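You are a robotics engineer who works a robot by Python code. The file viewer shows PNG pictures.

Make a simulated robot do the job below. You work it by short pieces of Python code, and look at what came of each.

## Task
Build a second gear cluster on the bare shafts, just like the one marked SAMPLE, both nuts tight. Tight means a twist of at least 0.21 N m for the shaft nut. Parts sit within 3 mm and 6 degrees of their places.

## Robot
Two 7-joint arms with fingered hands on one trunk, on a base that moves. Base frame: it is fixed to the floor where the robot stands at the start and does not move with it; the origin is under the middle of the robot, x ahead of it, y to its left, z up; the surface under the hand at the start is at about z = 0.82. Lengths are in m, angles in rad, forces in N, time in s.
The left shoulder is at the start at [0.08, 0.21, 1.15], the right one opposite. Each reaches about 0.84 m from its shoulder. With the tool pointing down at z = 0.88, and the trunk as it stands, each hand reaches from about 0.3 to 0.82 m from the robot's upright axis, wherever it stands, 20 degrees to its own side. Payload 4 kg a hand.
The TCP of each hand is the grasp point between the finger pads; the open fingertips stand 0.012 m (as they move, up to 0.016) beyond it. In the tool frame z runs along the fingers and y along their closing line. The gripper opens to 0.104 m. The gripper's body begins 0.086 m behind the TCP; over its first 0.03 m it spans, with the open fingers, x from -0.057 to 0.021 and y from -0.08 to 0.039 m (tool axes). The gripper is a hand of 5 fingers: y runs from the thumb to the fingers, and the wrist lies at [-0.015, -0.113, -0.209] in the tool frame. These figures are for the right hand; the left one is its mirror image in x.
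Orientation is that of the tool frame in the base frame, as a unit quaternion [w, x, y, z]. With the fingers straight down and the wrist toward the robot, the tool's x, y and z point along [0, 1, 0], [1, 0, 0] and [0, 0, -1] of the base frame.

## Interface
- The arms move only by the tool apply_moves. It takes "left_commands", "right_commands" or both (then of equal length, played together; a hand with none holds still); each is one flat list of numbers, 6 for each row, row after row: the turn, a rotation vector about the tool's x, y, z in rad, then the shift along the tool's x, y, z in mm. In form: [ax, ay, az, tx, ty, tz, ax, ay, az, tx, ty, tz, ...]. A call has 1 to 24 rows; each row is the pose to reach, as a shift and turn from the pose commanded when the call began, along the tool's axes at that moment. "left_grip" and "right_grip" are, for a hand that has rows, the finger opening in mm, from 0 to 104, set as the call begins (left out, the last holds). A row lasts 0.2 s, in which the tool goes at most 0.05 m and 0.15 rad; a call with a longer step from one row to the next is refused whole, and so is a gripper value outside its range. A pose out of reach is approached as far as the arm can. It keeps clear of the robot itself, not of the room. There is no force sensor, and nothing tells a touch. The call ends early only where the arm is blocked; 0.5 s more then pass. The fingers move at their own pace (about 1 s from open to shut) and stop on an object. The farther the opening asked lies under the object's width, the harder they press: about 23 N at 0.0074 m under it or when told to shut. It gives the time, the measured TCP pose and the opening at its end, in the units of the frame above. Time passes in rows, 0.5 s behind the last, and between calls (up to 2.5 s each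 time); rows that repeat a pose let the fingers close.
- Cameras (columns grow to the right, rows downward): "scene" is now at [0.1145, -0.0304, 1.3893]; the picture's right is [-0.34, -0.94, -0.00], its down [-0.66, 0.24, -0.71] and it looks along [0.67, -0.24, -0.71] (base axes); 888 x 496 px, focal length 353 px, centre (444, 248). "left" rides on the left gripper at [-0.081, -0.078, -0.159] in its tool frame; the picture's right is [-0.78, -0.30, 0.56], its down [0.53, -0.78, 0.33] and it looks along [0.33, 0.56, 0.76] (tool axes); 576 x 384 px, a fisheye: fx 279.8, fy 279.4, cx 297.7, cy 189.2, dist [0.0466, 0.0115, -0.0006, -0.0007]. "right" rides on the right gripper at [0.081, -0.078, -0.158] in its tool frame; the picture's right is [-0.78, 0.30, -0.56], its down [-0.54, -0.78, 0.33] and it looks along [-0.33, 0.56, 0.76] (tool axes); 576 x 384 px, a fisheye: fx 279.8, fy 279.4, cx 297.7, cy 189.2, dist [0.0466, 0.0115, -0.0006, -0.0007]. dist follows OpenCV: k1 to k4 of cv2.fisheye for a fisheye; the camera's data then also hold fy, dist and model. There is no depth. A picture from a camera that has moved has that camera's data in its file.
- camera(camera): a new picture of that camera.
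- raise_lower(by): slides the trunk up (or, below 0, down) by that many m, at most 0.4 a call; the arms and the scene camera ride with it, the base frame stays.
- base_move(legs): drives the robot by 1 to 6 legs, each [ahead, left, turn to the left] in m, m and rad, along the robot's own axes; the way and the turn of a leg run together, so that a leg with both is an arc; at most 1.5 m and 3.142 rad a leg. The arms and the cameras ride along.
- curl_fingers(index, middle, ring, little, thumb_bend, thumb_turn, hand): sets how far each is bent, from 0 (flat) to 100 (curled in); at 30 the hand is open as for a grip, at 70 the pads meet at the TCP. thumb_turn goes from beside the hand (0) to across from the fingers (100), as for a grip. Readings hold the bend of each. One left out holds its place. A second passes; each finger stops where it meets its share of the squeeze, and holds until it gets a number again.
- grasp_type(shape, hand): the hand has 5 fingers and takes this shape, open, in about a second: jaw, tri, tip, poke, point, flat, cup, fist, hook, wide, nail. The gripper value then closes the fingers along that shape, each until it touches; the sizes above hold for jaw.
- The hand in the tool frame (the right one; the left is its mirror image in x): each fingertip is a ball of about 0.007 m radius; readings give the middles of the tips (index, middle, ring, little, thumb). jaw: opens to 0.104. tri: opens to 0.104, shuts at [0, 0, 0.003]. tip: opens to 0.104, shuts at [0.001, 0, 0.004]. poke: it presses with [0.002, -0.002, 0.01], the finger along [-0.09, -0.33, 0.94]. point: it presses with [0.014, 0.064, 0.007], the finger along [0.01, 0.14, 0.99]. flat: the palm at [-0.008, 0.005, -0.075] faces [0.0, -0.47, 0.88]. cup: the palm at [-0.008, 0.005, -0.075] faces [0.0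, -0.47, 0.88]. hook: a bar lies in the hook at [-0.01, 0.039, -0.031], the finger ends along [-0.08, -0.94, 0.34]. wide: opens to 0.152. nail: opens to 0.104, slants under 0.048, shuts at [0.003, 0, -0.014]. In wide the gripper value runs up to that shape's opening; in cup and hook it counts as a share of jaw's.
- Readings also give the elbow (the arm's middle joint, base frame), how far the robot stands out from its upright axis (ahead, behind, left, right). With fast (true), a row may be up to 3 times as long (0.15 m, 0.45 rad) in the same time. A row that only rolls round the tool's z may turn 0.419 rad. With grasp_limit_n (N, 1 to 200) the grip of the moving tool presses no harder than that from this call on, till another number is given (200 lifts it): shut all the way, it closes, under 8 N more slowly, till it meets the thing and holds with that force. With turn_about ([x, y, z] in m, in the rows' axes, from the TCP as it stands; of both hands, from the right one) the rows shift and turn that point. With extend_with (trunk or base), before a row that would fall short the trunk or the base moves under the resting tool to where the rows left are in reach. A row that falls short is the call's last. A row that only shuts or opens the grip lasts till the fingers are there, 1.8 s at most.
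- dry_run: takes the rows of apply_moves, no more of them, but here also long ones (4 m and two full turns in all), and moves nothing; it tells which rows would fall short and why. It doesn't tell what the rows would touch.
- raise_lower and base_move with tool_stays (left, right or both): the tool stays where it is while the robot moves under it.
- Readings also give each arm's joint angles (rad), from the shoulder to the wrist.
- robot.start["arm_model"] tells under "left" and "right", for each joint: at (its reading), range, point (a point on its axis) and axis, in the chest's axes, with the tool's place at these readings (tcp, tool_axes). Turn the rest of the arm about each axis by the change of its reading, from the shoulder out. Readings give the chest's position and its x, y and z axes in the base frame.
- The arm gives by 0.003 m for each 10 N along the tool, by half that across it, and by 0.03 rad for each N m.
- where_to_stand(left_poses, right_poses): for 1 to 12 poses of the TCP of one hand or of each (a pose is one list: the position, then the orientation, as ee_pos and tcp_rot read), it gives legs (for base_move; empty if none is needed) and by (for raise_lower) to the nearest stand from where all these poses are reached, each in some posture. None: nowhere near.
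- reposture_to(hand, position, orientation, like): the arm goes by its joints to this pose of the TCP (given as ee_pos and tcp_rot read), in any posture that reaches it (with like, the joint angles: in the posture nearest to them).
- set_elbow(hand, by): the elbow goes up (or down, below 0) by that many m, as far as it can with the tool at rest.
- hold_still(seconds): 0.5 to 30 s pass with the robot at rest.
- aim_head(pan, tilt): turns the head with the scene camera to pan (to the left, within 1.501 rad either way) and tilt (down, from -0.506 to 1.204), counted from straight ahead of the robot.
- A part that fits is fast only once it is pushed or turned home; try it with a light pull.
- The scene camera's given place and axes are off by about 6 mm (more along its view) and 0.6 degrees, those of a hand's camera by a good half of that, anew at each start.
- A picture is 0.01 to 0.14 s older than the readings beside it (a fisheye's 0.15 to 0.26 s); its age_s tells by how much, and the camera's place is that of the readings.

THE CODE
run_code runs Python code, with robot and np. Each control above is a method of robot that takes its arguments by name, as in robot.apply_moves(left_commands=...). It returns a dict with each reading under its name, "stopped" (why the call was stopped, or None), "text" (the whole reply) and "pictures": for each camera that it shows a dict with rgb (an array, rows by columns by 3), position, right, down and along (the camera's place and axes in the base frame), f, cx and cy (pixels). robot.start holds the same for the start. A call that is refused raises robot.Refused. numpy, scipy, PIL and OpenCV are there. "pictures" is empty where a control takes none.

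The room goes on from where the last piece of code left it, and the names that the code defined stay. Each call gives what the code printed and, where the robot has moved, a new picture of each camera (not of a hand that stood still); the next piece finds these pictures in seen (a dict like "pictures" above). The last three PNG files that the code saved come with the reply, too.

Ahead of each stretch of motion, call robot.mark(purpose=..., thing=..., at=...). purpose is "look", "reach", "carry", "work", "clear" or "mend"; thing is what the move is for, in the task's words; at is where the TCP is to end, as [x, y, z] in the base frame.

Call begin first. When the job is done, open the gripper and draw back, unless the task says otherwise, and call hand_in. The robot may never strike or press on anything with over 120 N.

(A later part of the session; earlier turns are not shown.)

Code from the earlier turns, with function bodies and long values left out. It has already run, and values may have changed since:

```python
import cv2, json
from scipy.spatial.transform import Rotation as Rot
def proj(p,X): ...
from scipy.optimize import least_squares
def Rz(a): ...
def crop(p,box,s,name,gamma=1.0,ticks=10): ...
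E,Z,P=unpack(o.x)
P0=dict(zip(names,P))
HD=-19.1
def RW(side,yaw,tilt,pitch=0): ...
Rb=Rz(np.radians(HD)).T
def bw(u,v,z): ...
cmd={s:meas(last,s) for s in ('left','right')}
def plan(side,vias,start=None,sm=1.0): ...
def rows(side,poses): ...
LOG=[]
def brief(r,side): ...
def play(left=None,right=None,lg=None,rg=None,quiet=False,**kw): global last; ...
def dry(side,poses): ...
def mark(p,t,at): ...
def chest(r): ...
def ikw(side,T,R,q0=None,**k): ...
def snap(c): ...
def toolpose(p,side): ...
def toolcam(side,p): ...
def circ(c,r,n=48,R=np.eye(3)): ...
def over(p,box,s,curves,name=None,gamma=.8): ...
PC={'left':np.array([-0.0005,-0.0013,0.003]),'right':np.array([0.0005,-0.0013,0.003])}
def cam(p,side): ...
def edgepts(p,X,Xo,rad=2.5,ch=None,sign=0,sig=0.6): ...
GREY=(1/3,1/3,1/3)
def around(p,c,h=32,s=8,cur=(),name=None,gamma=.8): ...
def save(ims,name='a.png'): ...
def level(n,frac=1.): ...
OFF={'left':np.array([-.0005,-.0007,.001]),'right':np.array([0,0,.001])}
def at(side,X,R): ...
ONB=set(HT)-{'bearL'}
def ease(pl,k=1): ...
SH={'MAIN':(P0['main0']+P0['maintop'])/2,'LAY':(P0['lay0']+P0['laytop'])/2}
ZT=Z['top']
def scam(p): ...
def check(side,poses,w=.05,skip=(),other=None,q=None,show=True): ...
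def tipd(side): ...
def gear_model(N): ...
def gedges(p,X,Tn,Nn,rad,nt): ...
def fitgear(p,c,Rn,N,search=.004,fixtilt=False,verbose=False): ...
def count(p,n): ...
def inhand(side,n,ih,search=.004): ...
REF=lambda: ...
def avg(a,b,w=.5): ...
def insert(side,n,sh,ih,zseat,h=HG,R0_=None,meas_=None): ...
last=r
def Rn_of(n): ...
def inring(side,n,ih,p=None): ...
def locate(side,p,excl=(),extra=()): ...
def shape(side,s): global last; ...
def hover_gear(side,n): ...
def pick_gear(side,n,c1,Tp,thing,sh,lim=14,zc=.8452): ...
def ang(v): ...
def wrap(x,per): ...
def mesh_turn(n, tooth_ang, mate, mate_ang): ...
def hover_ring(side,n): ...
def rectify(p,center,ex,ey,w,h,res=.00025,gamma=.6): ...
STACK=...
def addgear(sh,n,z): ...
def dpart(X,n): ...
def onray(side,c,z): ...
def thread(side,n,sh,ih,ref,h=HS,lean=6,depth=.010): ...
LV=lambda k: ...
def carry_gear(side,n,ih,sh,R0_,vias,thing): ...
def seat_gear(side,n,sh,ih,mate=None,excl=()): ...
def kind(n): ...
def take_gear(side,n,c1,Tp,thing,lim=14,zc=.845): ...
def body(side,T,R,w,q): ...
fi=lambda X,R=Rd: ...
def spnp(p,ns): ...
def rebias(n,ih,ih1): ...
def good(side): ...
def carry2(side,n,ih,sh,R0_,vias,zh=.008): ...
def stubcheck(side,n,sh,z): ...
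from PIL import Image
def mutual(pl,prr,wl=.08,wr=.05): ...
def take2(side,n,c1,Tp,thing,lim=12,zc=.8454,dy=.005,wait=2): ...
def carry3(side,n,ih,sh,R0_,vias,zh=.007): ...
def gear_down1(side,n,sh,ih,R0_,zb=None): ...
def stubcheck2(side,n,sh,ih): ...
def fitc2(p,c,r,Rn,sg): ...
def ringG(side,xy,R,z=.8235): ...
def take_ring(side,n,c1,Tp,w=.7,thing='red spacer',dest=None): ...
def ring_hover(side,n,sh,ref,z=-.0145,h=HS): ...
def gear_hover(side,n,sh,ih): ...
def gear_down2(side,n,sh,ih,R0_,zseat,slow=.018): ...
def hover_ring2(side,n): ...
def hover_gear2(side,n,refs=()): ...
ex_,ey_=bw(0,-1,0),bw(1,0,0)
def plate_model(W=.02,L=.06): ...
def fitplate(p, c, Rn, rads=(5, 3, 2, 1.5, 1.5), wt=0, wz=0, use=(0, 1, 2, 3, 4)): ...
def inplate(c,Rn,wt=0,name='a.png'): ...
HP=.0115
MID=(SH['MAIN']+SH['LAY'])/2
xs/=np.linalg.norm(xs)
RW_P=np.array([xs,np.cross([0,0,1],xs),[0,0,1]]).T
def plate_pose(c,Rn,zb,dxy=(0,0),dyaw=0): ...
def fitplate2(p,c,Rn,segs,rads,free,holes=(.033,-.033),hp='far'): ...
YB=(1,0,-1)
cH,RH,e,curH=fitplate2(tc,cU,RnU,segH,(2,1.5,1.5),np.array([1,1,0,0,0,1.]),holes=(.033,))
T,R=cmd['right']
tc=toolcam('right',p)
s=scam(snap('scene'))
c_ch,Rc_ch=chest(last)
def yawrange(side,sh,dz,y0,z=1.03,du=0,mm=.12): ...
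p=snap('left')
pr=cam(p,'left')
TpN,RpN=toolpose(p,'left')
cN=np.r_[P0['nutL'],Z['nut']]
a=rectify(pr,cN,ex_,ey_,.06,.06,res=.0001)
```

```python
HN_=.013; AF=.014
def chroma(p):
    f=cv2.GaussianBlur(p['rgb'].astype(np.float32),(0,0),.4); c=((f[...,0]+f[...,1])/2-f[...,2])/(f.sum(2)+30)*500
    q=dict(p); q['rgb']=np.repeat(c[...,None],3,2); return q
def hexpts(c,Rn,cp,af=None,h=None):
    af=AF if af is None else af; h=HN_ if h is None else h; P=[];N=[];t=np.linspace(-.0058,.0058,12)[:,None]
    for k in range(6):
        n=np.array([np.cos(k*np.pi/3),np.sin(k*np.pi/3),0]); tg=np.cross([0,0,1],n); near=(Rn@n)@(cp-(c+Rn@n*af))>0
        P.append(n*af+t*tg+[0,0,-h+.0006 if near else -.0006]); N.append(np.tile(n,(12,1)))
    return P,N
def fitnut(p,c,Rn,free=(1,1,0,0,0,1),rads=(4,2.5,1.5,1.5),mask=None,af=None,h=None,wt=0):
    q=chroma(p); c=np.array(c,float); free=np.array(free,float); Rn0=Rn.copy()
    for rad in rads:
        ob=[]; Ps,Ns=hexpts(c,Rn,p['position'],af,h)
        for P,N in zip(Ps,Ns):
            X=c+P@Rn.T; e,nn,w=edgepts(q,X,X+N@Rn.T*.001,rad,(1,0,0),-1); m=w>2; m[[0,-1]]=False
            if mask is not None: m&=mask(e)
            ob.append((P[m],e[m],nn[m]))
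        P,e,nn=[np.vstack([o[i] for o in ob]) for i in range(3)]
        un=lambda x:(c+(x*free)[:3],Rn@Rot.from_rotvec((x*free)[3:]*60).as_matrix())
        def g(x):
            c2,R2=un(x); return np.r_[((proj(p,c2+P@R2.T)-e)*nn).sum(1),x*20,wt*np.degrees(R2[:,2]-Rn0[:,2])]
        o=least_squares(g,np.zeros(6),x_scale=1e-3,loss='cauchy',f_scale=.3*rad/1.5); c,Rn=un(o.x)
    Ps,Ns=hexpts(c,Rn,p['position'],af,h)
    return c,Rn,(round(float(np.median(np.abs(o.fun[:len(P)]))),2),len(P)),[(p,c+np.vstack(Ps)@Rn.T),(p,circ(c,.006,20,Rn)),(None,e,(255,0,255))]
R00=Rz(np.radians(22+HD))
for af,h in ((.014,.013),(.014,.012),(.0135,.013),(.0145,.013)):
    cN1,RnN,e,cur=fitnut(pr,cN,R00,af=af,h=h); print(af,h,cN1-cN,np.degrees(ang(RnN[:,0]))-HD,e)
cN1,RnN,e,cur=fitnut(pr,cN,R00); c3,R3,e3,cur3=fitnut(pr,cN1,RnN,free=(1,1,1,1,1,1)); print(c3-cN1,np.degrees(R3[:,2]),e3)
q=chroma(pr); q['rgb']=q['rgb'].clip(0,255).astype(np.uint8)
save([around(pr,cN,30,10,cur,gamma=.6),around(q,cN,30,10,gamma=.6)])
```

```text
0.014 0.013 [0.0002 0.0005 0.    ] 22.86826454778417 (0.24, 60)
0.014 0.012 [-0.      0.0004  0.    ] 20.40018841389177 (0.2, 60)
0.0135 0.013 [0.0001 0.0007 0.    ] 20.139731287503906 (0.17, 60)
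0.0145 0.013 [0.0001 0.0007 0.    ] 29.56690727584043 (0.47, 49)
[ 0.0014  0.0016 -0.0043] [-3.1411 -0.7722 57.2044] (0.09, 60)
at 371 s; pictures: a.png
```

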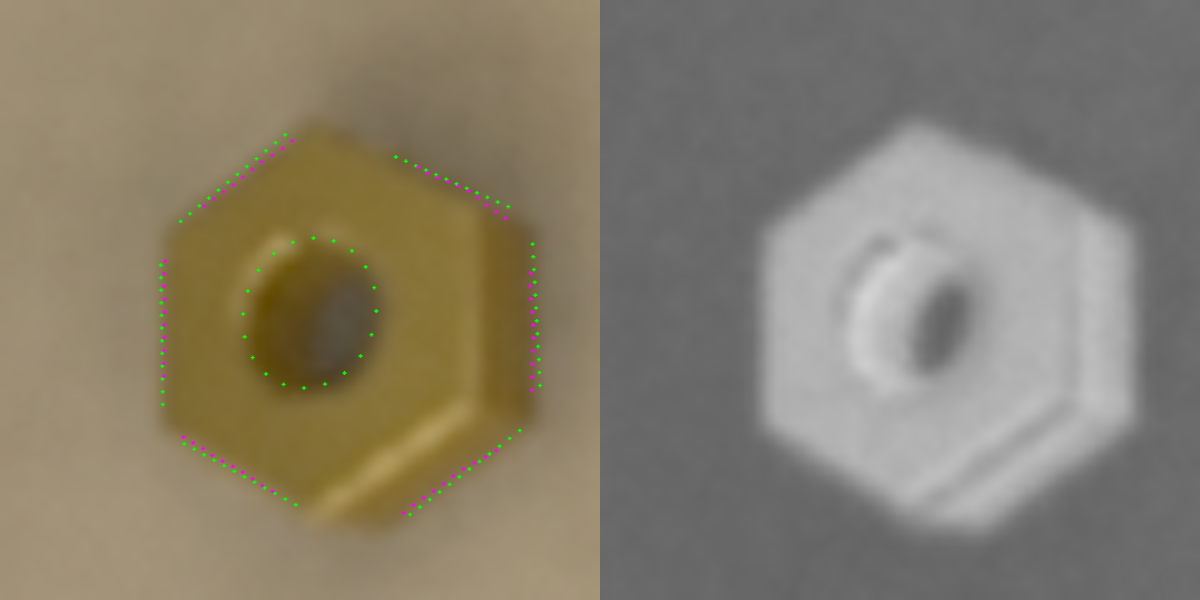

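```python
AF=.0137; cN1,RnN,e,cur=fitnut(pr,cN,R00); yawN=np.degrees(ang(RnN[:,0]))-HD; print(cN1-cN,yawN,e,PC)
off=cmd['left'][0]-TpN; OFF['left']=np.r_[off[:2]*.8+OFF['left'][:2]*.2,.0006]
RN=RW('left',yawN,0,0); GN=at('left',[*cN1[:2],.8398],RN)+RN[:,1]*.001
T,R=cmd['right']; OFF['right']=np.array([.0015,-.0022,.0008]); RNr=RW('right',30,0,0); HNr=at('right',[*P0['nutR'],.872],RNr)
prr=[cmd['right']]*2+plan('right',[(T+[0,0,.04],R,.025),(bw(.59,-.06,1.05),RW('right',10,0,0),.044),(HNr+bw(0,.03,.07),RNr,.046),(HNr+[0,0,.014],RNr,.03),(HNr,RNr,.01)],sm=1.5)
pll=plan('left',[(GN+[0,0,.008],RN,.012),(GN,RN,.005)]); pll=[cmd['left']]*(len(prr)-len(pll))+pll
STACK['MAIN'].append((1.001,1.013,.034)); STACK['LAY'].append((1.001,1.013,.034))
check('right',prr[4:],.06); print(np.round(np.array([Rb@t for t,_ in prr]),3)[:9])
mark('clear','bridge plate',HNr)
play(left=pll,right=prr,lg=42,rg=60)
mark('reach','shaft nut',GN)
r=play(left=[cmd['left']]*3,lg=0,grasp_limit_n=9); print(tipd('left'),good('left'))
def innut(side,c,Rn,free=(1,1,0,0,0,1),p=None,wt=0,rads=(4,2.5,1.5,1.5),show=True):
    p=snap(side) if p is None else p; tc=toolcam(side,p); ft=np.array(last[side+'_fingertips']); ids=[0,4]+([1] if last[side+'_shape']=='tri' else [])
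    us=proj(tc,ft[ids]); mask=lambda e:np.linalg.norm(e[:,None]-us[None],axis=2).min(1)>11.5
    c2,R2,e,cur=fitnut(tc,c,Rn,free=free,mask=mask,wt=wt,rads=rads)
    if show: print('nut in hand',np.round(c2*1000,1),'axis',np.round(np.degrees(R2[:2,2]),1),'flat vs pinch',round(float(np.degrees(wrap(ang(R2[:,0])-np.pi/2,np.pi/3))),1),e)
    return c2,R2,around(tc,c2,36,8,cur,gamma=.6),p
c0=RN.T@(cN1-GN+OFF['left']); Rn0=RN.T@RnN; print(c0)
cN,RnI,im,p=innut('left',c0,Rn0); s=snap('scene'); save([im,crop(s,(390,220,510,340),5,None,gamma=.7)])
```

```text
[0.0001 0.0006 0.    ] 19.89862150070585 (0.1, 60) {'left': array([-0.0005, -0.0013,  0.003 ]), 'right': array([ 0.0005, -0.0013,  0.003 ])}
13 rows; ik err 0.0000 margin 0.17; 
[[ 0.605  0.069  1.016]
 [ 0.605  0.069  1.016]
 [ 0.605  0.069  1.024]
 [ 0.605  0.067  1.044]
 [ 0.602  0.046  1.054]
 [ 0.598  0.006  1.053]
 [ 0.593 -0.034  1.051]
 [ 0.587 -0.073  1.041]
 [ 0.579 -0.11   1.021]]
left t 375.9 pos [0.7734 0.1904 0.8432] d_mm [ 0.2 -0.7 -0.2] drot [ 0.08 -0.08 -0.15] grip 0.0428 
  tips [-0.0001, 0.0276, 0.0048] [0.0003, -0.0292, 0.003] q [1.255, 1.335, -1.721, 1.703, 0.78, -1.052, 0.998] elbow(b) [0.298  0.5629 1.0822] chest z 1.1501  
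right t 375.9 pos [ 0.4317 -0.4322  0.8772] d_mm [-2.7 -0.1  1.4] drot [ 0.07  0.09 -0.03] grip 0.0597 
  tips [0.0095, 0.0372, 0.004] [-0.0007, -0.0378, 0.0035] q [1.707, 1.115, -1.511, 1.934, 1.386, -1.171, -0.374] elbow(b) [ 0.1725 -0.4042  1.0165] chest z 1.1501  
left t 377.2 pos [0.7735 0.1908 0.8453] d_mm [ 0.3 -0.3  1.9] drot [ 0.16 -0.16  0.01] grip 0.0248 
  tips [0.0001, 0.0197, 0.0034] [0.0002, -0.0194, 0.0026] q [1.257, 1.335, -1.721, 1.705, 0.777, -1.051, 1.0] elbow(b) [0.2992 0.5625 1.0814] chest z 1.1501  
0.03910831113714833 True
[-0.0005 -0.0023 -0.    ]
nut in hand [-0.5  0.7 -0. ] axis [0. 0.] flat vs pinch -0.8 (0.2, 43)
at 377 s; pictures: scene, right, left, a.png
```

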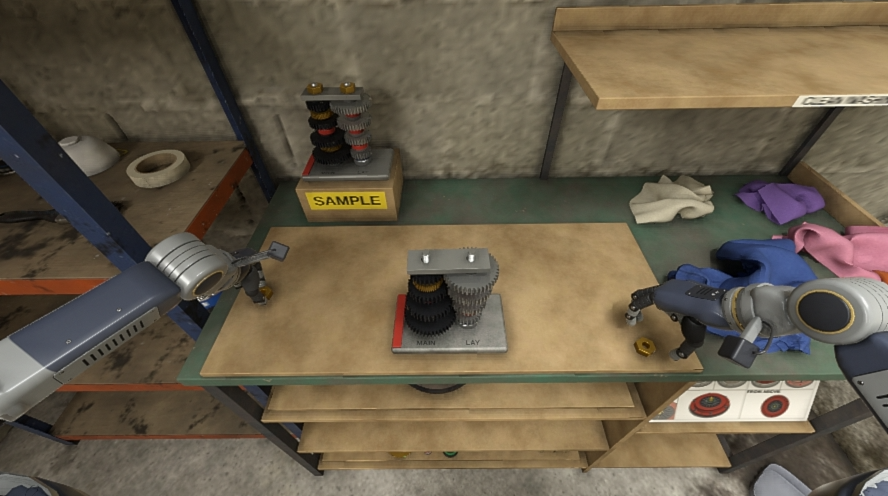

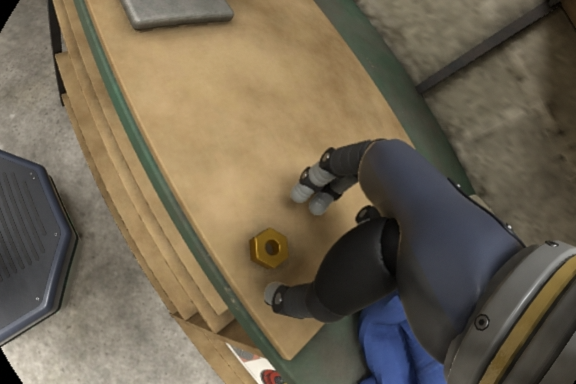

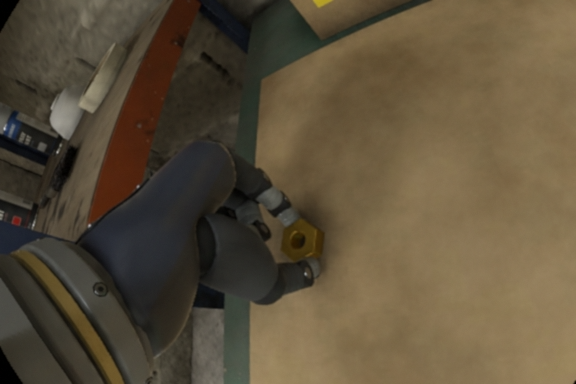

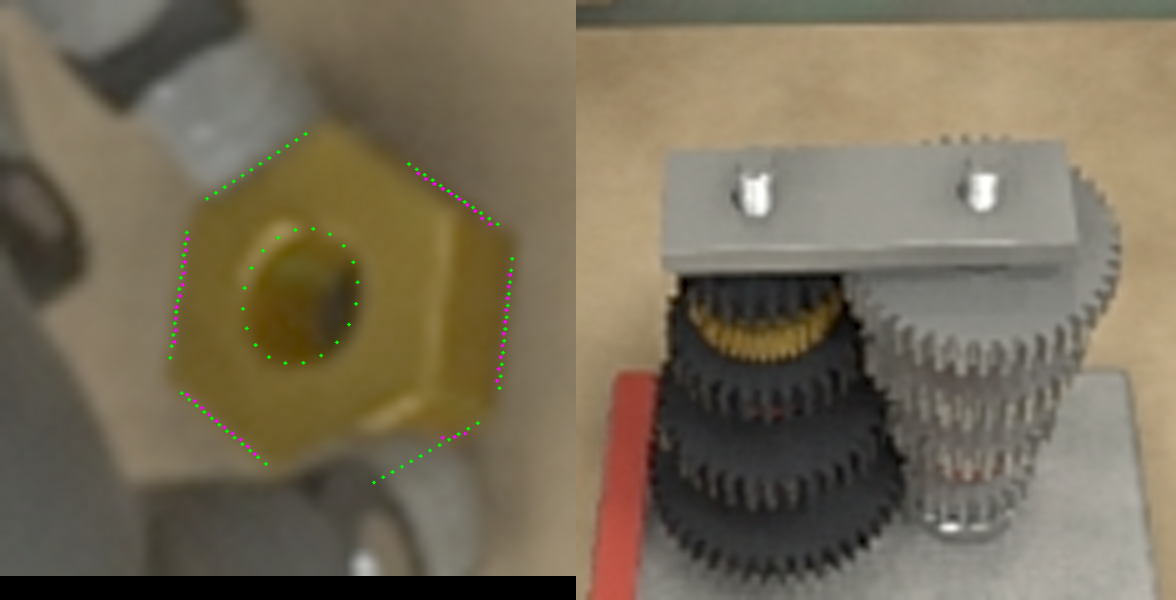

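```python
cN=onray('left',cN,.0018); ONB.discard('nutL')
mark('carry','shaft nut',[*SH['MAIN'],1.04])
G=cmd['left'][0]
play(left=ease(plan('left',[(G+[0,0,.032],None,.008)]))); print(tipd('left'),good('left'))
cN,RnI,im,p=innut('left',cN,RnI); c3,R3,im3,_=innut('left',cN,RnI,free=(1,1,0,1,1,1),p=p); save([im,im3])
Tm=np.r_[SH['MAIN'],1.04]
for y0 in (40,60,80):
    poses=[(Tm+bw(0,.15,.02),RW('left',y0*.7,0,0))]+[(Tm,RW('left',y,0,0)) for y in range(y0,-221,-20)]
    r=robot.dry_run(left_commands=rows('left',poses)); print(y0,r['text'][:700],'\n')
```

```text
left t 378.7 pos [0.7737 0.1911 0.8762] d_mm [ 0.5 -0.   0.8] drot [ 0.16  0.   -0.15] grip 0.0228 
  tips [-0.0002, 0.0196, 0.0038] [0.0002, -0.0194, 0.0026] q [1.257, 1.396, -1.665, 1.733, 0.857, -1.1, 0.981] elbow(b) [0.3005 0.5678 1.1012] chest z 1.152  
0.039020507428786724 True
nut in hand [0.8 1.9 1.8] axis [0. 0.] flat vs pinch 0.2 (0.14, 42)
nut in hand [0.7 2.4 1.8] axis [-1.4  5.5] flat vs pinch -2.6 (0.09, 42)
40 left hand would fall short: row 13, 14, 15 (row 13: the arm would meet the robot's body; short by 0.0 m and 2.007 rad; the last pose is in reach with the trunk moved by 0.05 m; with extend_with the robot looks for a place from which the rows are in reach)
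left fingertips at the last pose, as now bent (base frame): [[0.59, -0.082, 1.036], [0.595, -0.105, 1.098], [0.581, -0.116, 1.105], [0.571, -0.122, 1.11], [0.61, -0.115, 1.037]] 

60 left hand would fall short: row 14, 15, 16 (row 14: the arm would meet the robot's body; short by 0.0 m and 2.025 rad; the last pose is in reach with the trunk moved by 0.05 m; with extend_with the robot looks for a place from which the rows are in reach)
left fingertips at the last pose, as now bent (base frame): [[0.59, -0.082, 1.036], [0.595, -0.105, 1.098], [0.581, -0.116, 1.105], [0.571, -0.122, 1.11], [0.61, -0.115, 1.037]] 

80 left hand would fall short: row 11, 12, 13, 14, 15, 16, 17 (row 11: the arm would meet the robot's body; short by 0.0 m and 0.384 rad; the last pose is in reach with the trunk moved by 0.05 m; with extend_with the robot looks for a place from which the rows are in reach)
left fingertips at the last pose, as now bent (base frame): [[0.59, -0.082, 1.036], [0.595, -0.105, 1.098], [0.581, -0.116, 1.105], [0.571, -0.122, 1.11], [0.61, -0.115, 1.037]]
at 379 s; pictures: scene, left, a.png
```

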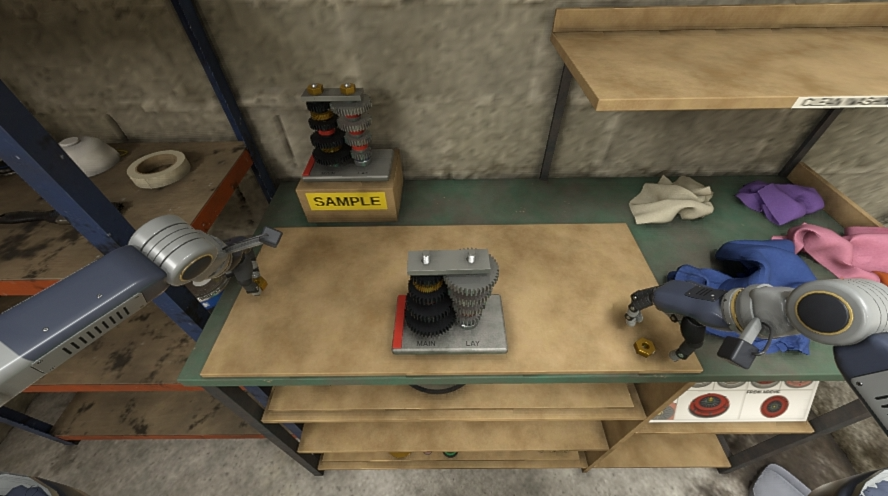

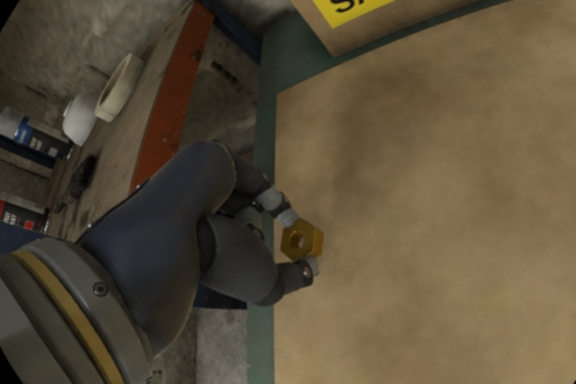

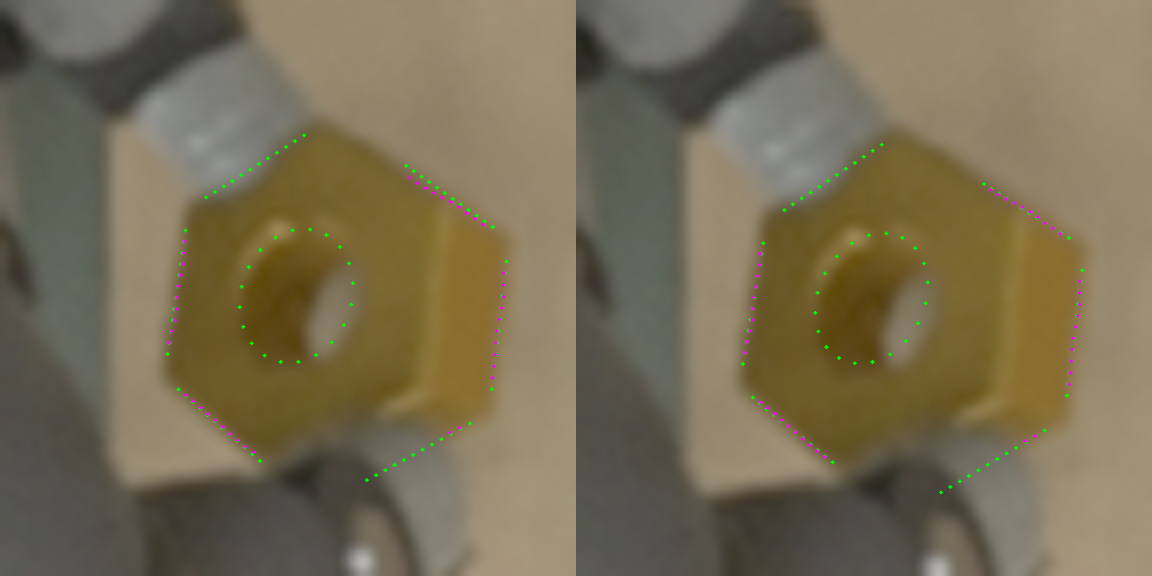

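```python
import re
for dz in (0,.08,.15,.22):
  for y0 in (30,50,70):
    Tm=np.r_[SH['MAIN'],1.035-dz]
    ys=list(range(y0,-211,-15))
    poses=[(Tm+bw(0,.15,.02),RW('left',y0*.7,0,0))]+[(Tm,RW('left',y,0,0)) for y in ys]
    r=robot.dry_run(left_commands=rows('left',poses)); t=r['text'].split('\n')[0]
    m=re.search(r'row (\d+):',t); print(dz,y0,'first short at yaw',ys[int(m.group(1))-2] if m else None,t[t.find('(row'):][:110])
print([k for k in r.keys()])
```

```text
0 30 first short at yaw -165 (row 15: the arm would meet the robot's body; short by 0.0 m and 2.217 rad; the last pose is in reach with the
0 50 first short at yaw -175 (row 17: the arm would meet the robot's body; short by 0.0 m and 2.042 rad; the last pose is in reach with the
0 70 first short at yaw -95 (row 13: the arm would meet the robot's body; short by 0.0 m and 0.279 rad; the last pose is in reach with the
0.08 30 first short at yaw -165 (row 15: the arm would meet the robot's body; short by 0.0 m and 1.396 rad; another posture of the arm reaches
0.08 50 first short at yaw -175 (row 17: the arm would meet the robot's body; short by 0.001 m and 1.204 rad; another posture of the arm reach
0.08 70 first short at yaw -170 (row 18: the arm would meet the robot's body; short by 0.001 m and 1.292 rad; another posture of the arm reach
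0.15 30 first short at yaw -165 (row 15: joint 3, 7 at its end (1 is at the shoulder); short by 0.002 m and 1.292 rad; another posture of the 
0.15 50 first short at yaw -175 (row 17: joint 3, 7 at its end (1 is at the shoulder); short by 0.001 m and 1.117 rad; another posture of the 
0.15 70 first short at yaw -170 (row 18: joint 6, 7 at its end (1 is at the shoulder); short by 0.002 m and 0.227 rad; another posture of the 
0.22 30 first short at yaw -165 (row 15: joint 6, 7 at its end (1 is at the shoulder); short by 0.001 m and 0.367 rad; another posture of the 
0.22 50 first short at yaw -175 (row 17: joint 6, 7 at its end (1 is at the shoulder); short by 0.001 m and 0.192 rad; another posture of the 
0.22 70 first short at yaw -170 (row 18: joint 6, 7 at its end (1 is at the shoulder); short by 0.001 m and 0.279 rad; another posture of the 
['stopped', 'text', 'left hand would fall short', 'left fingertips at the last pose, as now bent (base frame)', 'pictures']
at 379 s; pictures: scene
```

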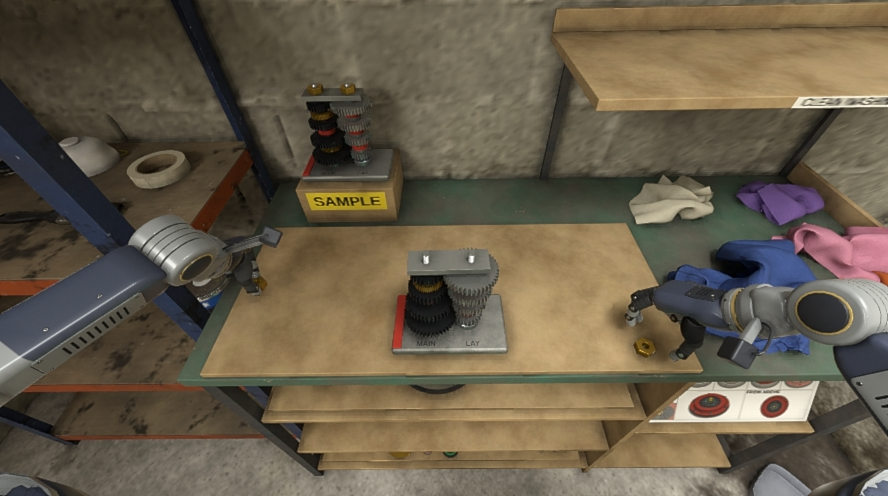

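```python
def rows(side,poses):
    T,R=cmd[side]; o=[]; prev=np.zeros(3)
    for t,r in poses:
        v=Rot.from_matrix(R.T@r).as_rotvec(); a=np.linalg.norm(v)
        if a>1e-6: v=min([v/a*(a+2*np.pi*k) for k in (0,-1,1)],key=lambda w:np.linalg.norm(w-prev))
        prev=v; o+=list(v)+list(R.T@(t-T)*1000)
    return [float(x) for x in o]
for dz in (0,.08,.15,.22):
  for y0 in (30,50,70):
    Tm=np.r_[SH['MAIN'],1.035-dz]
    ys=list(range(y0,-241,-15))
    poses=[(Tm+bw(0,.15,.02),RW('left',y0*.7,0,0))]+[(Tm,RW('left',y,0,0)) for y in ys]
    r=robot.dry_run(left_commands=rows('left',poses)); t=r['text'].split('\n')[0]
    m=re.search(r'row (\d+):',t); print(dz,y0,'first short at yaw',ys[int(m.group(1))-2] if m else None,t[t.find('(row'):][:110])
```

```text
0 30 first short at yaw -195 (row 17: the arm would meet the robot's body; short by 0.0 m and 0.14 rad; the last pose is in reach with the 
0 50 first short at yaw -205 (row 19: the arm would meet the robot's body; short by 0.0 m and 0.314 rad; the last pose is in reach with the
0 70 first short at yaw -95 (row 13: the arm would meet the robot's body; short by 0.0 m and 0.279 rad; the last pose is in reach with the
0.08 30 first short at yaw -240 (row 20: joint 6, 7 at its end (1 is at the shoulder); short by 0.002 m and 0.157 rad; another posture of the 
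0.08 50 first short at yaw -235 (row 21: joint 6, 7 at its end (1 is at the shoulder); short by 0.002 m and 0.07 rad; another posture of the a
0.08 70 first short at yaw None h
0.15 30 first short at yaw -240 (row 20: joint 6, 7 at its end (1 is at the shoulder); short by 0.001 m and 0.105 rad; another posture of the 
0.15 50 first short at yaw None h
0.15 70 first short at yaw None h
0.22 30 first short at yaw -240 (row 20: joint 7 at its end (1 is at the shoulder); short by 0.002 m and 0.14 rad; another posture of the arm 
0.22 50 first short at yaw -235 (row 21: joint 6, 7 at its end (1 is at the shoulder); short by 0.001 m and 0.052 rad; another posture of the 
0.22 70 first short at yaw None h
at 379 s; pictures: scene
```

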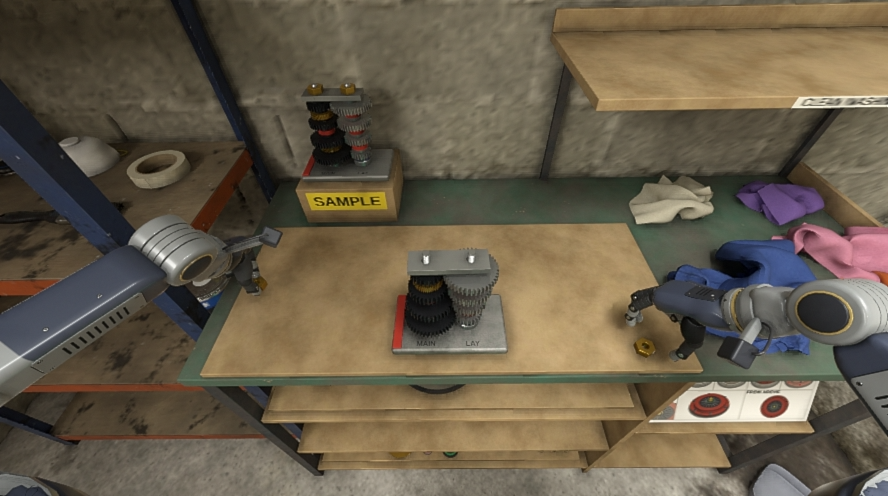

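```python
mark('carry','shaft nut',[*SH['MAIN'],1.045])
r=robot.raise_lower(by=.15); last=r; LOG.append(r)
for s_ in cmd: cmd[s_]=(cmd[s_][0]+[0,0,.15],cmd[s_][1]); brief(r,s_)
OFF['left']=np.array([.0003,-.001,.0003])
def nut_pose(side,sh,c,yaw,ztop,n=None):
    R=RW(side,yaw,0,0)
    if n is not None: R=level(R@n)@R
    cc=c-(np.array([0,0,-1.]) if n is None else n)*HN_/2
    return np.r_[SH[sh],ztop-HN_/2]-R@cc+OFF[side],R
cL=np.array([.0006,.0017,.002])
H,Rh=nut_pose('left','MAIN',cL,30,ZT+.006+HN_); G,Rg=cmd['left']
pl=plan('left',[(H+(G-H)*[.45,.45,0]+[0,0,.016],RW('left',25,0,0),.042),(H+(G-H)*[.06,.06,0]+[0,0,.018],Rh,.036),(H+[0,0,.011],Rh,.02),(H,Rh,.008)],sm=1.5)
check('left',pl,.025); print(np.round(np.array([Rb@t for t,_ in pl]),3)); dry('left',pl)
```

```text
left t 381.2 pos [0.7742 0.1915 1.0248] d_mm [ 1.   0.4 -0.6] drot [ 0.08  0.08 -0.15] grip 0.0228 
  tips [-0.0002, 0.0196, 0.0038] [0.0002, -0.0194, 0.0026] q [1.255, 1.4, -1.669, 1.731, 0.86, -1.096, 0.983] elbow(b) [0.2995 0.567  1.2505] chest z 1.3029  
right t 381.2 pos [ 0.4329 -0.4317  1.0262] d_mm [-1.5  0.4  0.4] drot [ 0.07  0.09 -0.03] grip 0.0597 
  tips [0.0095, 0.0372, 0.004] [-0.0007, -0.0378, 0.0035] q [1.709, 1.117, -1.52, 1.932, 1.384, -1.162, -0.375] elbow(b) [ 0.1732 -0.4055  1.1716] chest z 1.3029  
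13 rows; ik err 0.0000 margin 0.10; MAIN 12(r12 s0), MAINstack 23(r12 s4)
[[0.665 0.42  1.028]
 [0.658 0.387 1.035]
 [0.651 0.349 1.043]
 [0.643 0.312 1.051]
 [0.635 0.275 1.059]
 [0.628 0.239 1.064]
 [0.621 0.206 1.065]
 [0.614 0.173 1.065]
 [0.607 0.141 1.066]
 [0.602 0.115 1.064]
 [0.599 0.103 1.057]
 [0.599 0.101 1.051]
 [0.599 0.101 1.048]]
13 rows: every row is in reach
left fingertips at the last pose, as now bent (base frame): [[0.618, -0.097, 1.045], [0.595, -0.093, 1.107], [0.59, -0.077, 1.115], [0.587, -0.065, 1.119], [0.581, -0.104, 1.046]]
at 381 s; pictures: scene, right, left
```

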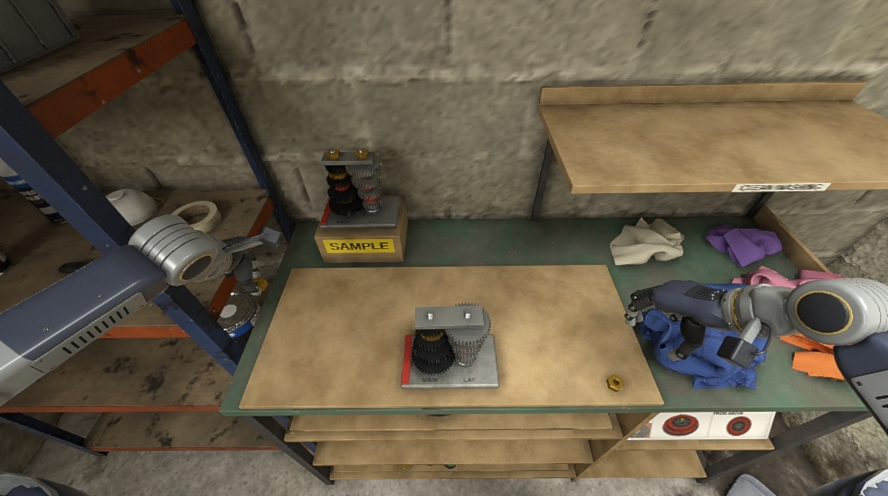

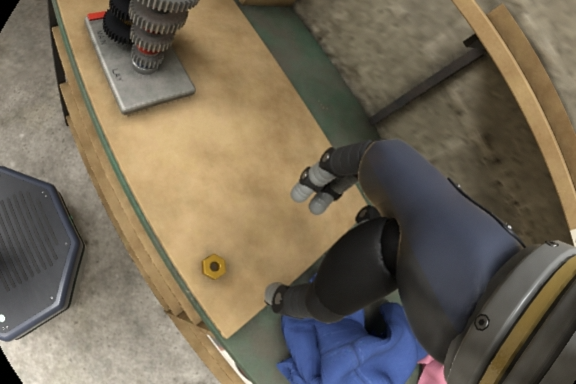

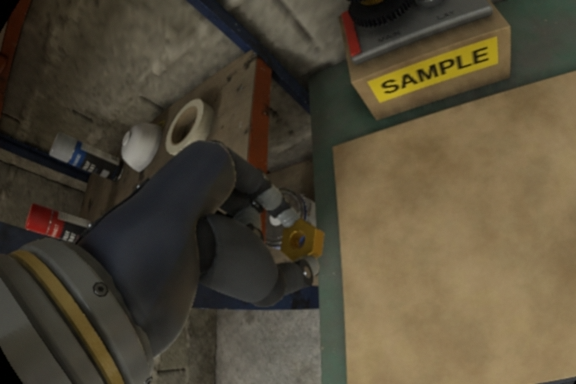

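```python
s_pre=scam(snap('scene'))
play(left=ease(pl,2)); print(tipd('left'))
cN,RnI,im,p=innut('left',cL,RnI); c3,R3,im3,_=innut('left',cN,RnI,free=(1,1,0,1,1,1),p=p); save([im,im3],'b.png')
pr=cam(p,'left'); Tp,Rp=toolpose(p,'left'); print('off',cmd['left'][0]-Tp)
def plate_outline(pp,z=1.0135,c=None,R=None):
    t=np.linspace(0,1,25)[:,None]; C4=np.array([[.06,.02,0],[.06,-.02,0],[-.06,-.02,0],[-.06,.02,0],[.06,.02,0]])
    P=np.vstack([C4[i]*(1-t)+C4[i+1]*t for i in range(4)]); return (pp,(np.r_[MID,z] if c is None else c)+P@(RW_P if R is None else R).T)
over(pr,(255,140,435,310),6,[(pr,circ([*SH[k],ZT],.005,20),(0,255,255)) for k in SH]+[plate_outline(pr)],'a.png',gamma=.6)
s=scam(snap('scene')); over(s,(400,275,500,345),10,[(s,circ([*SH[k],ZT],.005,20),(0,255,255)) for k in SH]+[plate_outline(s)],'c.png',gamma=.6);
```

```text
left t 384.8 pos [ 0.5983 -0.1011  1.0487] d_mm [-0.5 -0.3  0.4] drot [ 0.16  0.02 -0.28] grip 0.023 
  tips [-0.0002, 0.0196, 0.0038] [0.0002, -0.0194, 0.0026] q [0.183, 1.567, -1.731, 1.784, 0.981, -1.759, 2.11] elbow(b) [0.5175 0.3547 1.3051] chest z 1.3023  
0.039020507428786724
nut in hand [0.5 1.8 2. ] axis [0. 0.] flat vs pinch 0.5 (0.18, 43)
nut in hand [0.4 2.2 2. ] axis [-1.3  4.2] flat vs pinch -1.2 (0.07, 43)
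off [0.0001 0.0008 0.0011]
at 385 s; pictures: scene, left, b.png, a.png, c.png
```

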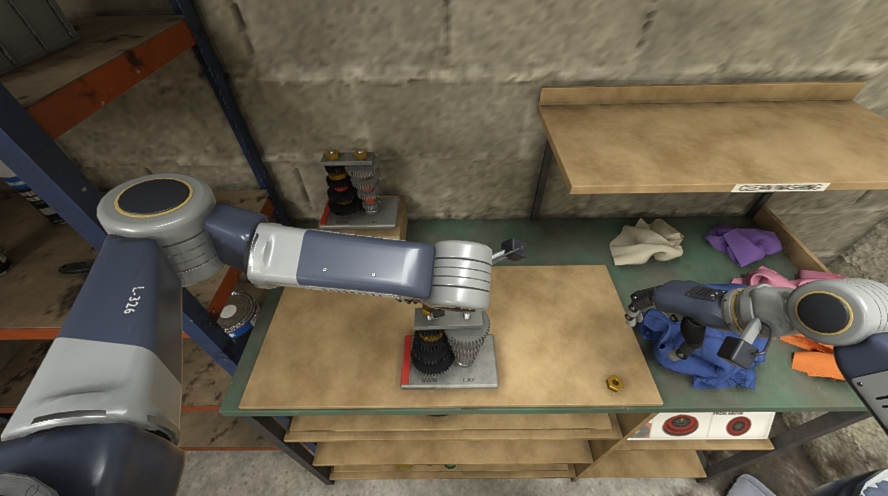

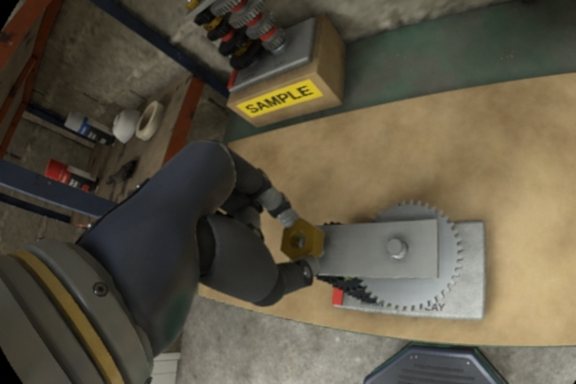

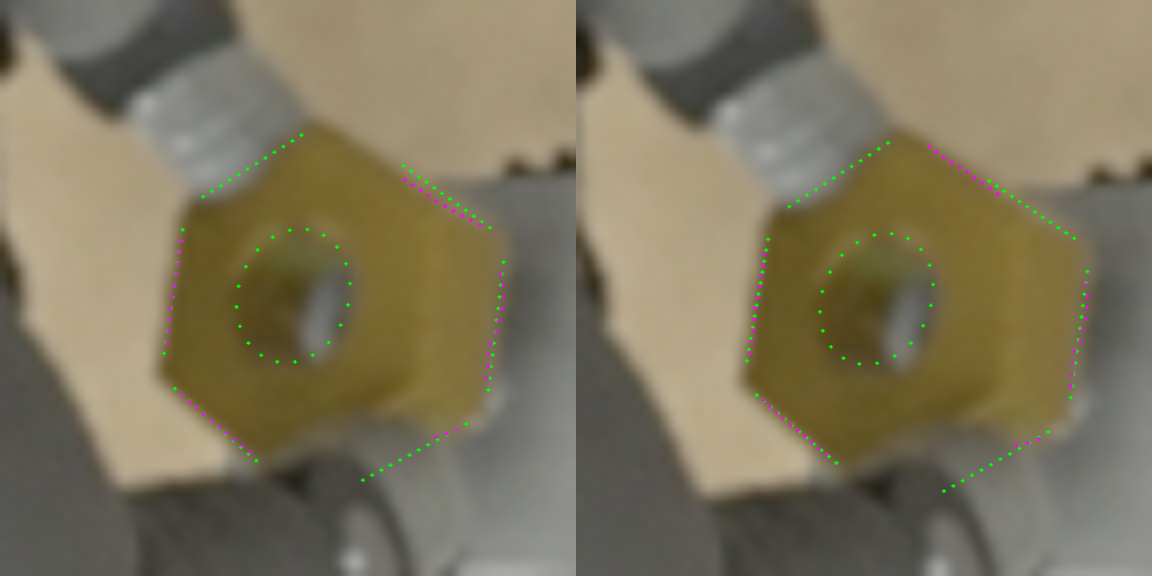

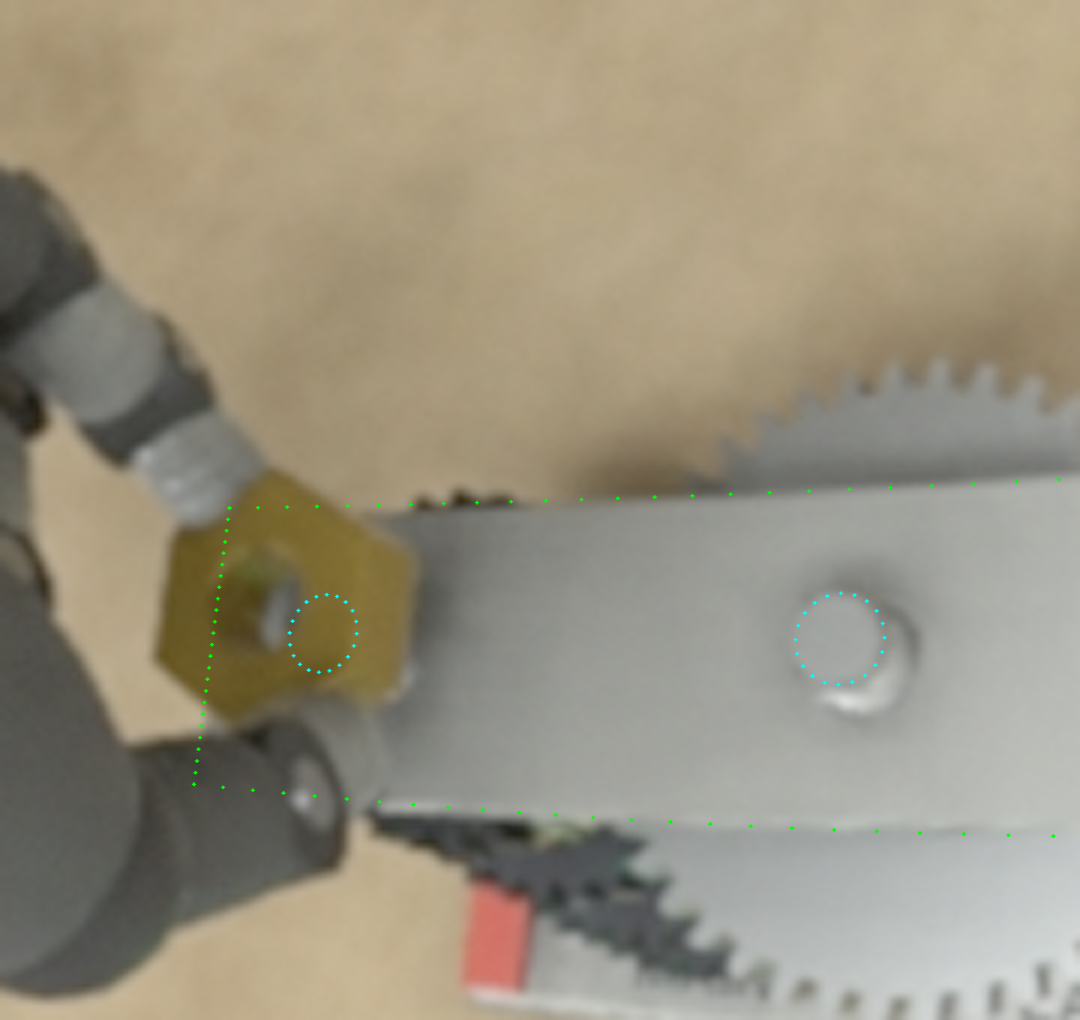

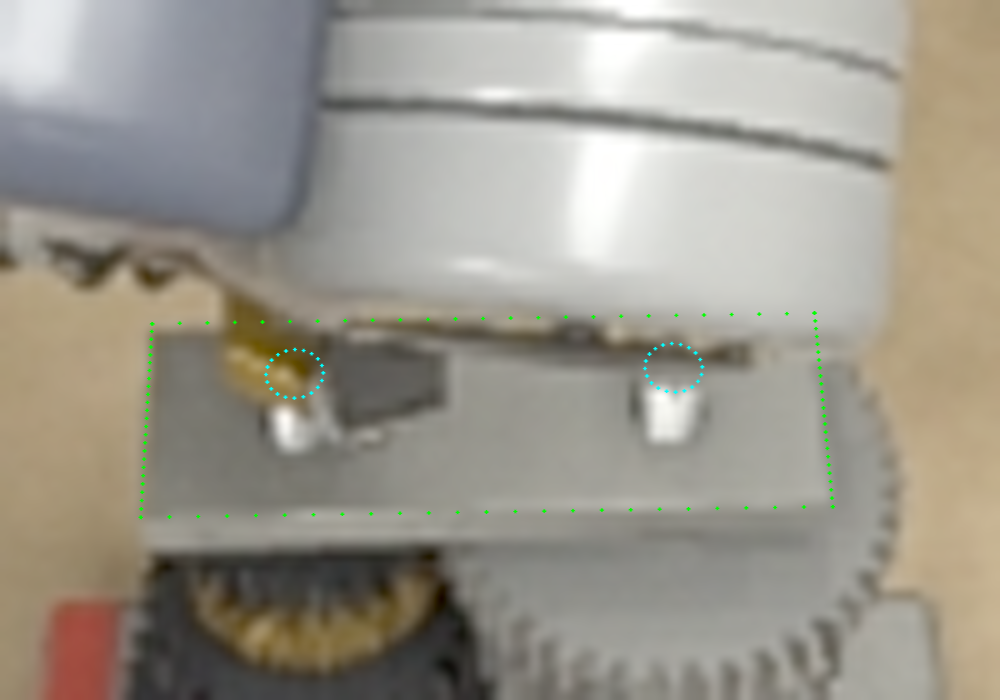

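```python
OFF['left']=np.array([.0001,.0006,.001]); cL=np.array([.0005,.0018,.002])
f=lambda zb,yaw=30:nut_pose('left','MAIN',cL,yaw,zb+HN_)
mark('work','shaft nut',f(ZT-.003)[0])
play(left=ease(plan('left',[(*f(ZT+.003),.004),(*f(ZT-.003),.003)]),2)); print(tipd('left'))
def nutview(side,sh,c,Rn,name='a.png'):
    cN,RnI,im,p=innut(side,c,Rn); pr=cam(p,side); Tp,Rp=toolpose(p,side); print('off',np.round((cmd[side][0]-Tp)*1000,1),'nut top - stub top',np.round((Tp+Rp@cN-np.r_[SH[sh],ZT])*1000,1))
    u=proj(pr,np.r_[SH[sh],ZT]).astype(int)
    save([im,over(pr,(u[0]-72,u[1]-72,u[0]+120,u[1]+72),4,[(pr,circ([*SH[k],ZT],.005,20),(0,255,255)) for k in SH]+[plate_outline(pr)],gamma=.6)],name); return cN,RnI,p
cN,RnI,p=nutview('left','MAIN',cL,RnI)
```

```text
left t 386.1 pos [ 0.5983 -0.0985  1.0402] d_mm [-0.2  0.6  0.2] drot [ 0.16  0.02 -0.28] grip 0.023 
  tips [-0.0002, 0.0196, 0.0038] [0.0002, -0.0194, 0.0026] q [0.188, 1.55, -1.747, 1.785, 0.962, -1.749, 2.117] elbow(b) [0.5166 0.3569 1.2986] chest z 1.3024  
0.039020507428786724
nut in hand [0.5 1.8 2. ] axis [0. 0.] flat vs pinch 1.0 (0.17, 42)
off [-0.7 -1.3  0.5] nut top - stub top [ 0.9  1.9 10.5]
at 386 s; pictures: scene, left, a.png
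```

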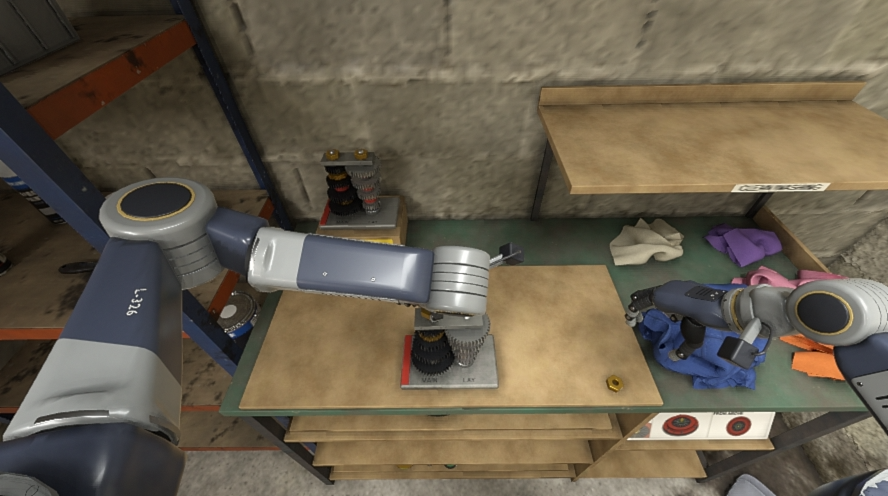

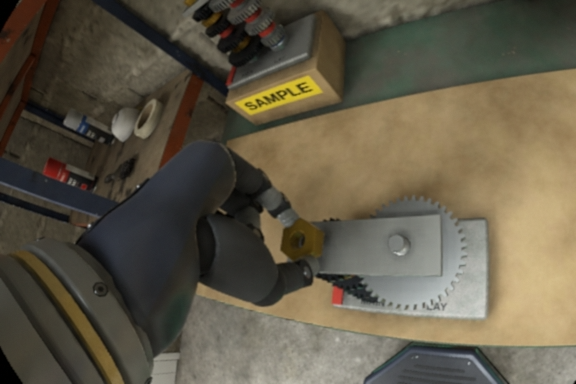

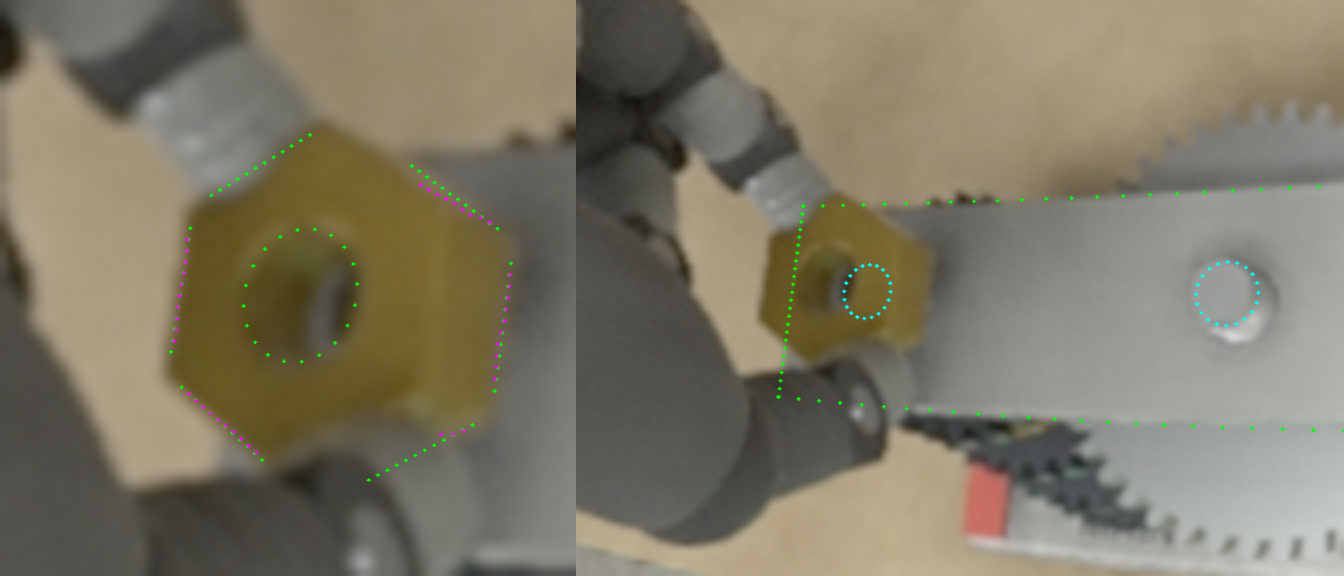

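```python
pr=cam(p,'left'); Tp,Rp=toolpose(p,'left')
segT=[((.005,-.02,0),(-.015,-.02,0),(0,-1,0),YB,1),((-.035,-.02,0),(-.058,-.02,0),(0,-1,0),GREY,0),((-.06,-.018,0),(-.06,.018,0),(-1,0,0),GREY,0),((.012,.02,0),(-.005,.02,0),(0,1,0),GREY,-1)]
cQ,RQ,e,curQ=fitplate2(pr,np.r_[MID,1.0135],RW_P,segT,(2,1.5,1.5),np.array([1,1,0,0,0,1.]),holes=()); print('plate vs map',Rb@(cQ-np.r_[MID,1.0135]),np.degrees(ang(RQ[:,0])-ang(xs)),e)
a=over(pr,(280,200,456,290),7,curQ+[(pr,circ(cQ-RQ[:,0]*.033,.0065,24))],None,gamma=.9)
b=np.hstack([around(pr,[*SH['LAY'],1.02],17,18,[(pr,circ([*SH['LAY'],z],.005,24),(0,255,255)) for z in (1.0135,ZT)]+[(pr,circ(cQ-RQ[:,0]*.033,.0065,24))],gamma=1.5),around(pr,[*SH['MAIN'],1.033],17,18,[(pr,circ([*SH['MAIN'],ZT],.005,24),(0,255,255)),(pr,circ(Tp+Rp@(cN+[0,0,HN_]),.006,24))],gamma=.5)])
Image.fromarray(np.vstack([a[:,:1224],b])).save('a.png')
segS2=[((.057,-.02,0),(.0,-.02,0),(0,-1,0),YB,1),((.06,-.018,0),(.06,.018,0),(1,0,0),YB,1),((.055,.02,-HP),(.015,.02,-HP),(0,1,0),GREY,-1)]
cS,RS,e,curS=fitplate2(s_pre,np.r_[MID,1.0135],RW_P,segS2,(2,1.5,1.5),np.array([1,1,0,0,0,1.]),holes=()); print('scene plate vs map',Rb@(cS-np.r_[MID,1.0135]),np.degrees(ang(RS[:,0])-ang(xs)),e)
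over(s_pre,(405,295,495,340),13,curS+[(s_pre,circ([*SH[k],z],.005,16),(0,255,255)) for k in SH for z in (1.0135,ZT)],'b.png',gamma=1.2);
```

```text
plate vs map [-0.      0.0002  0.    ] 0.6194037540101853 0.10481968841100248
scene plate vs map [0.0003 0.0003 0.    ] -0.053977405064398645 0.15058474816631606
at 386 s; pictures: a.png, b.png
```

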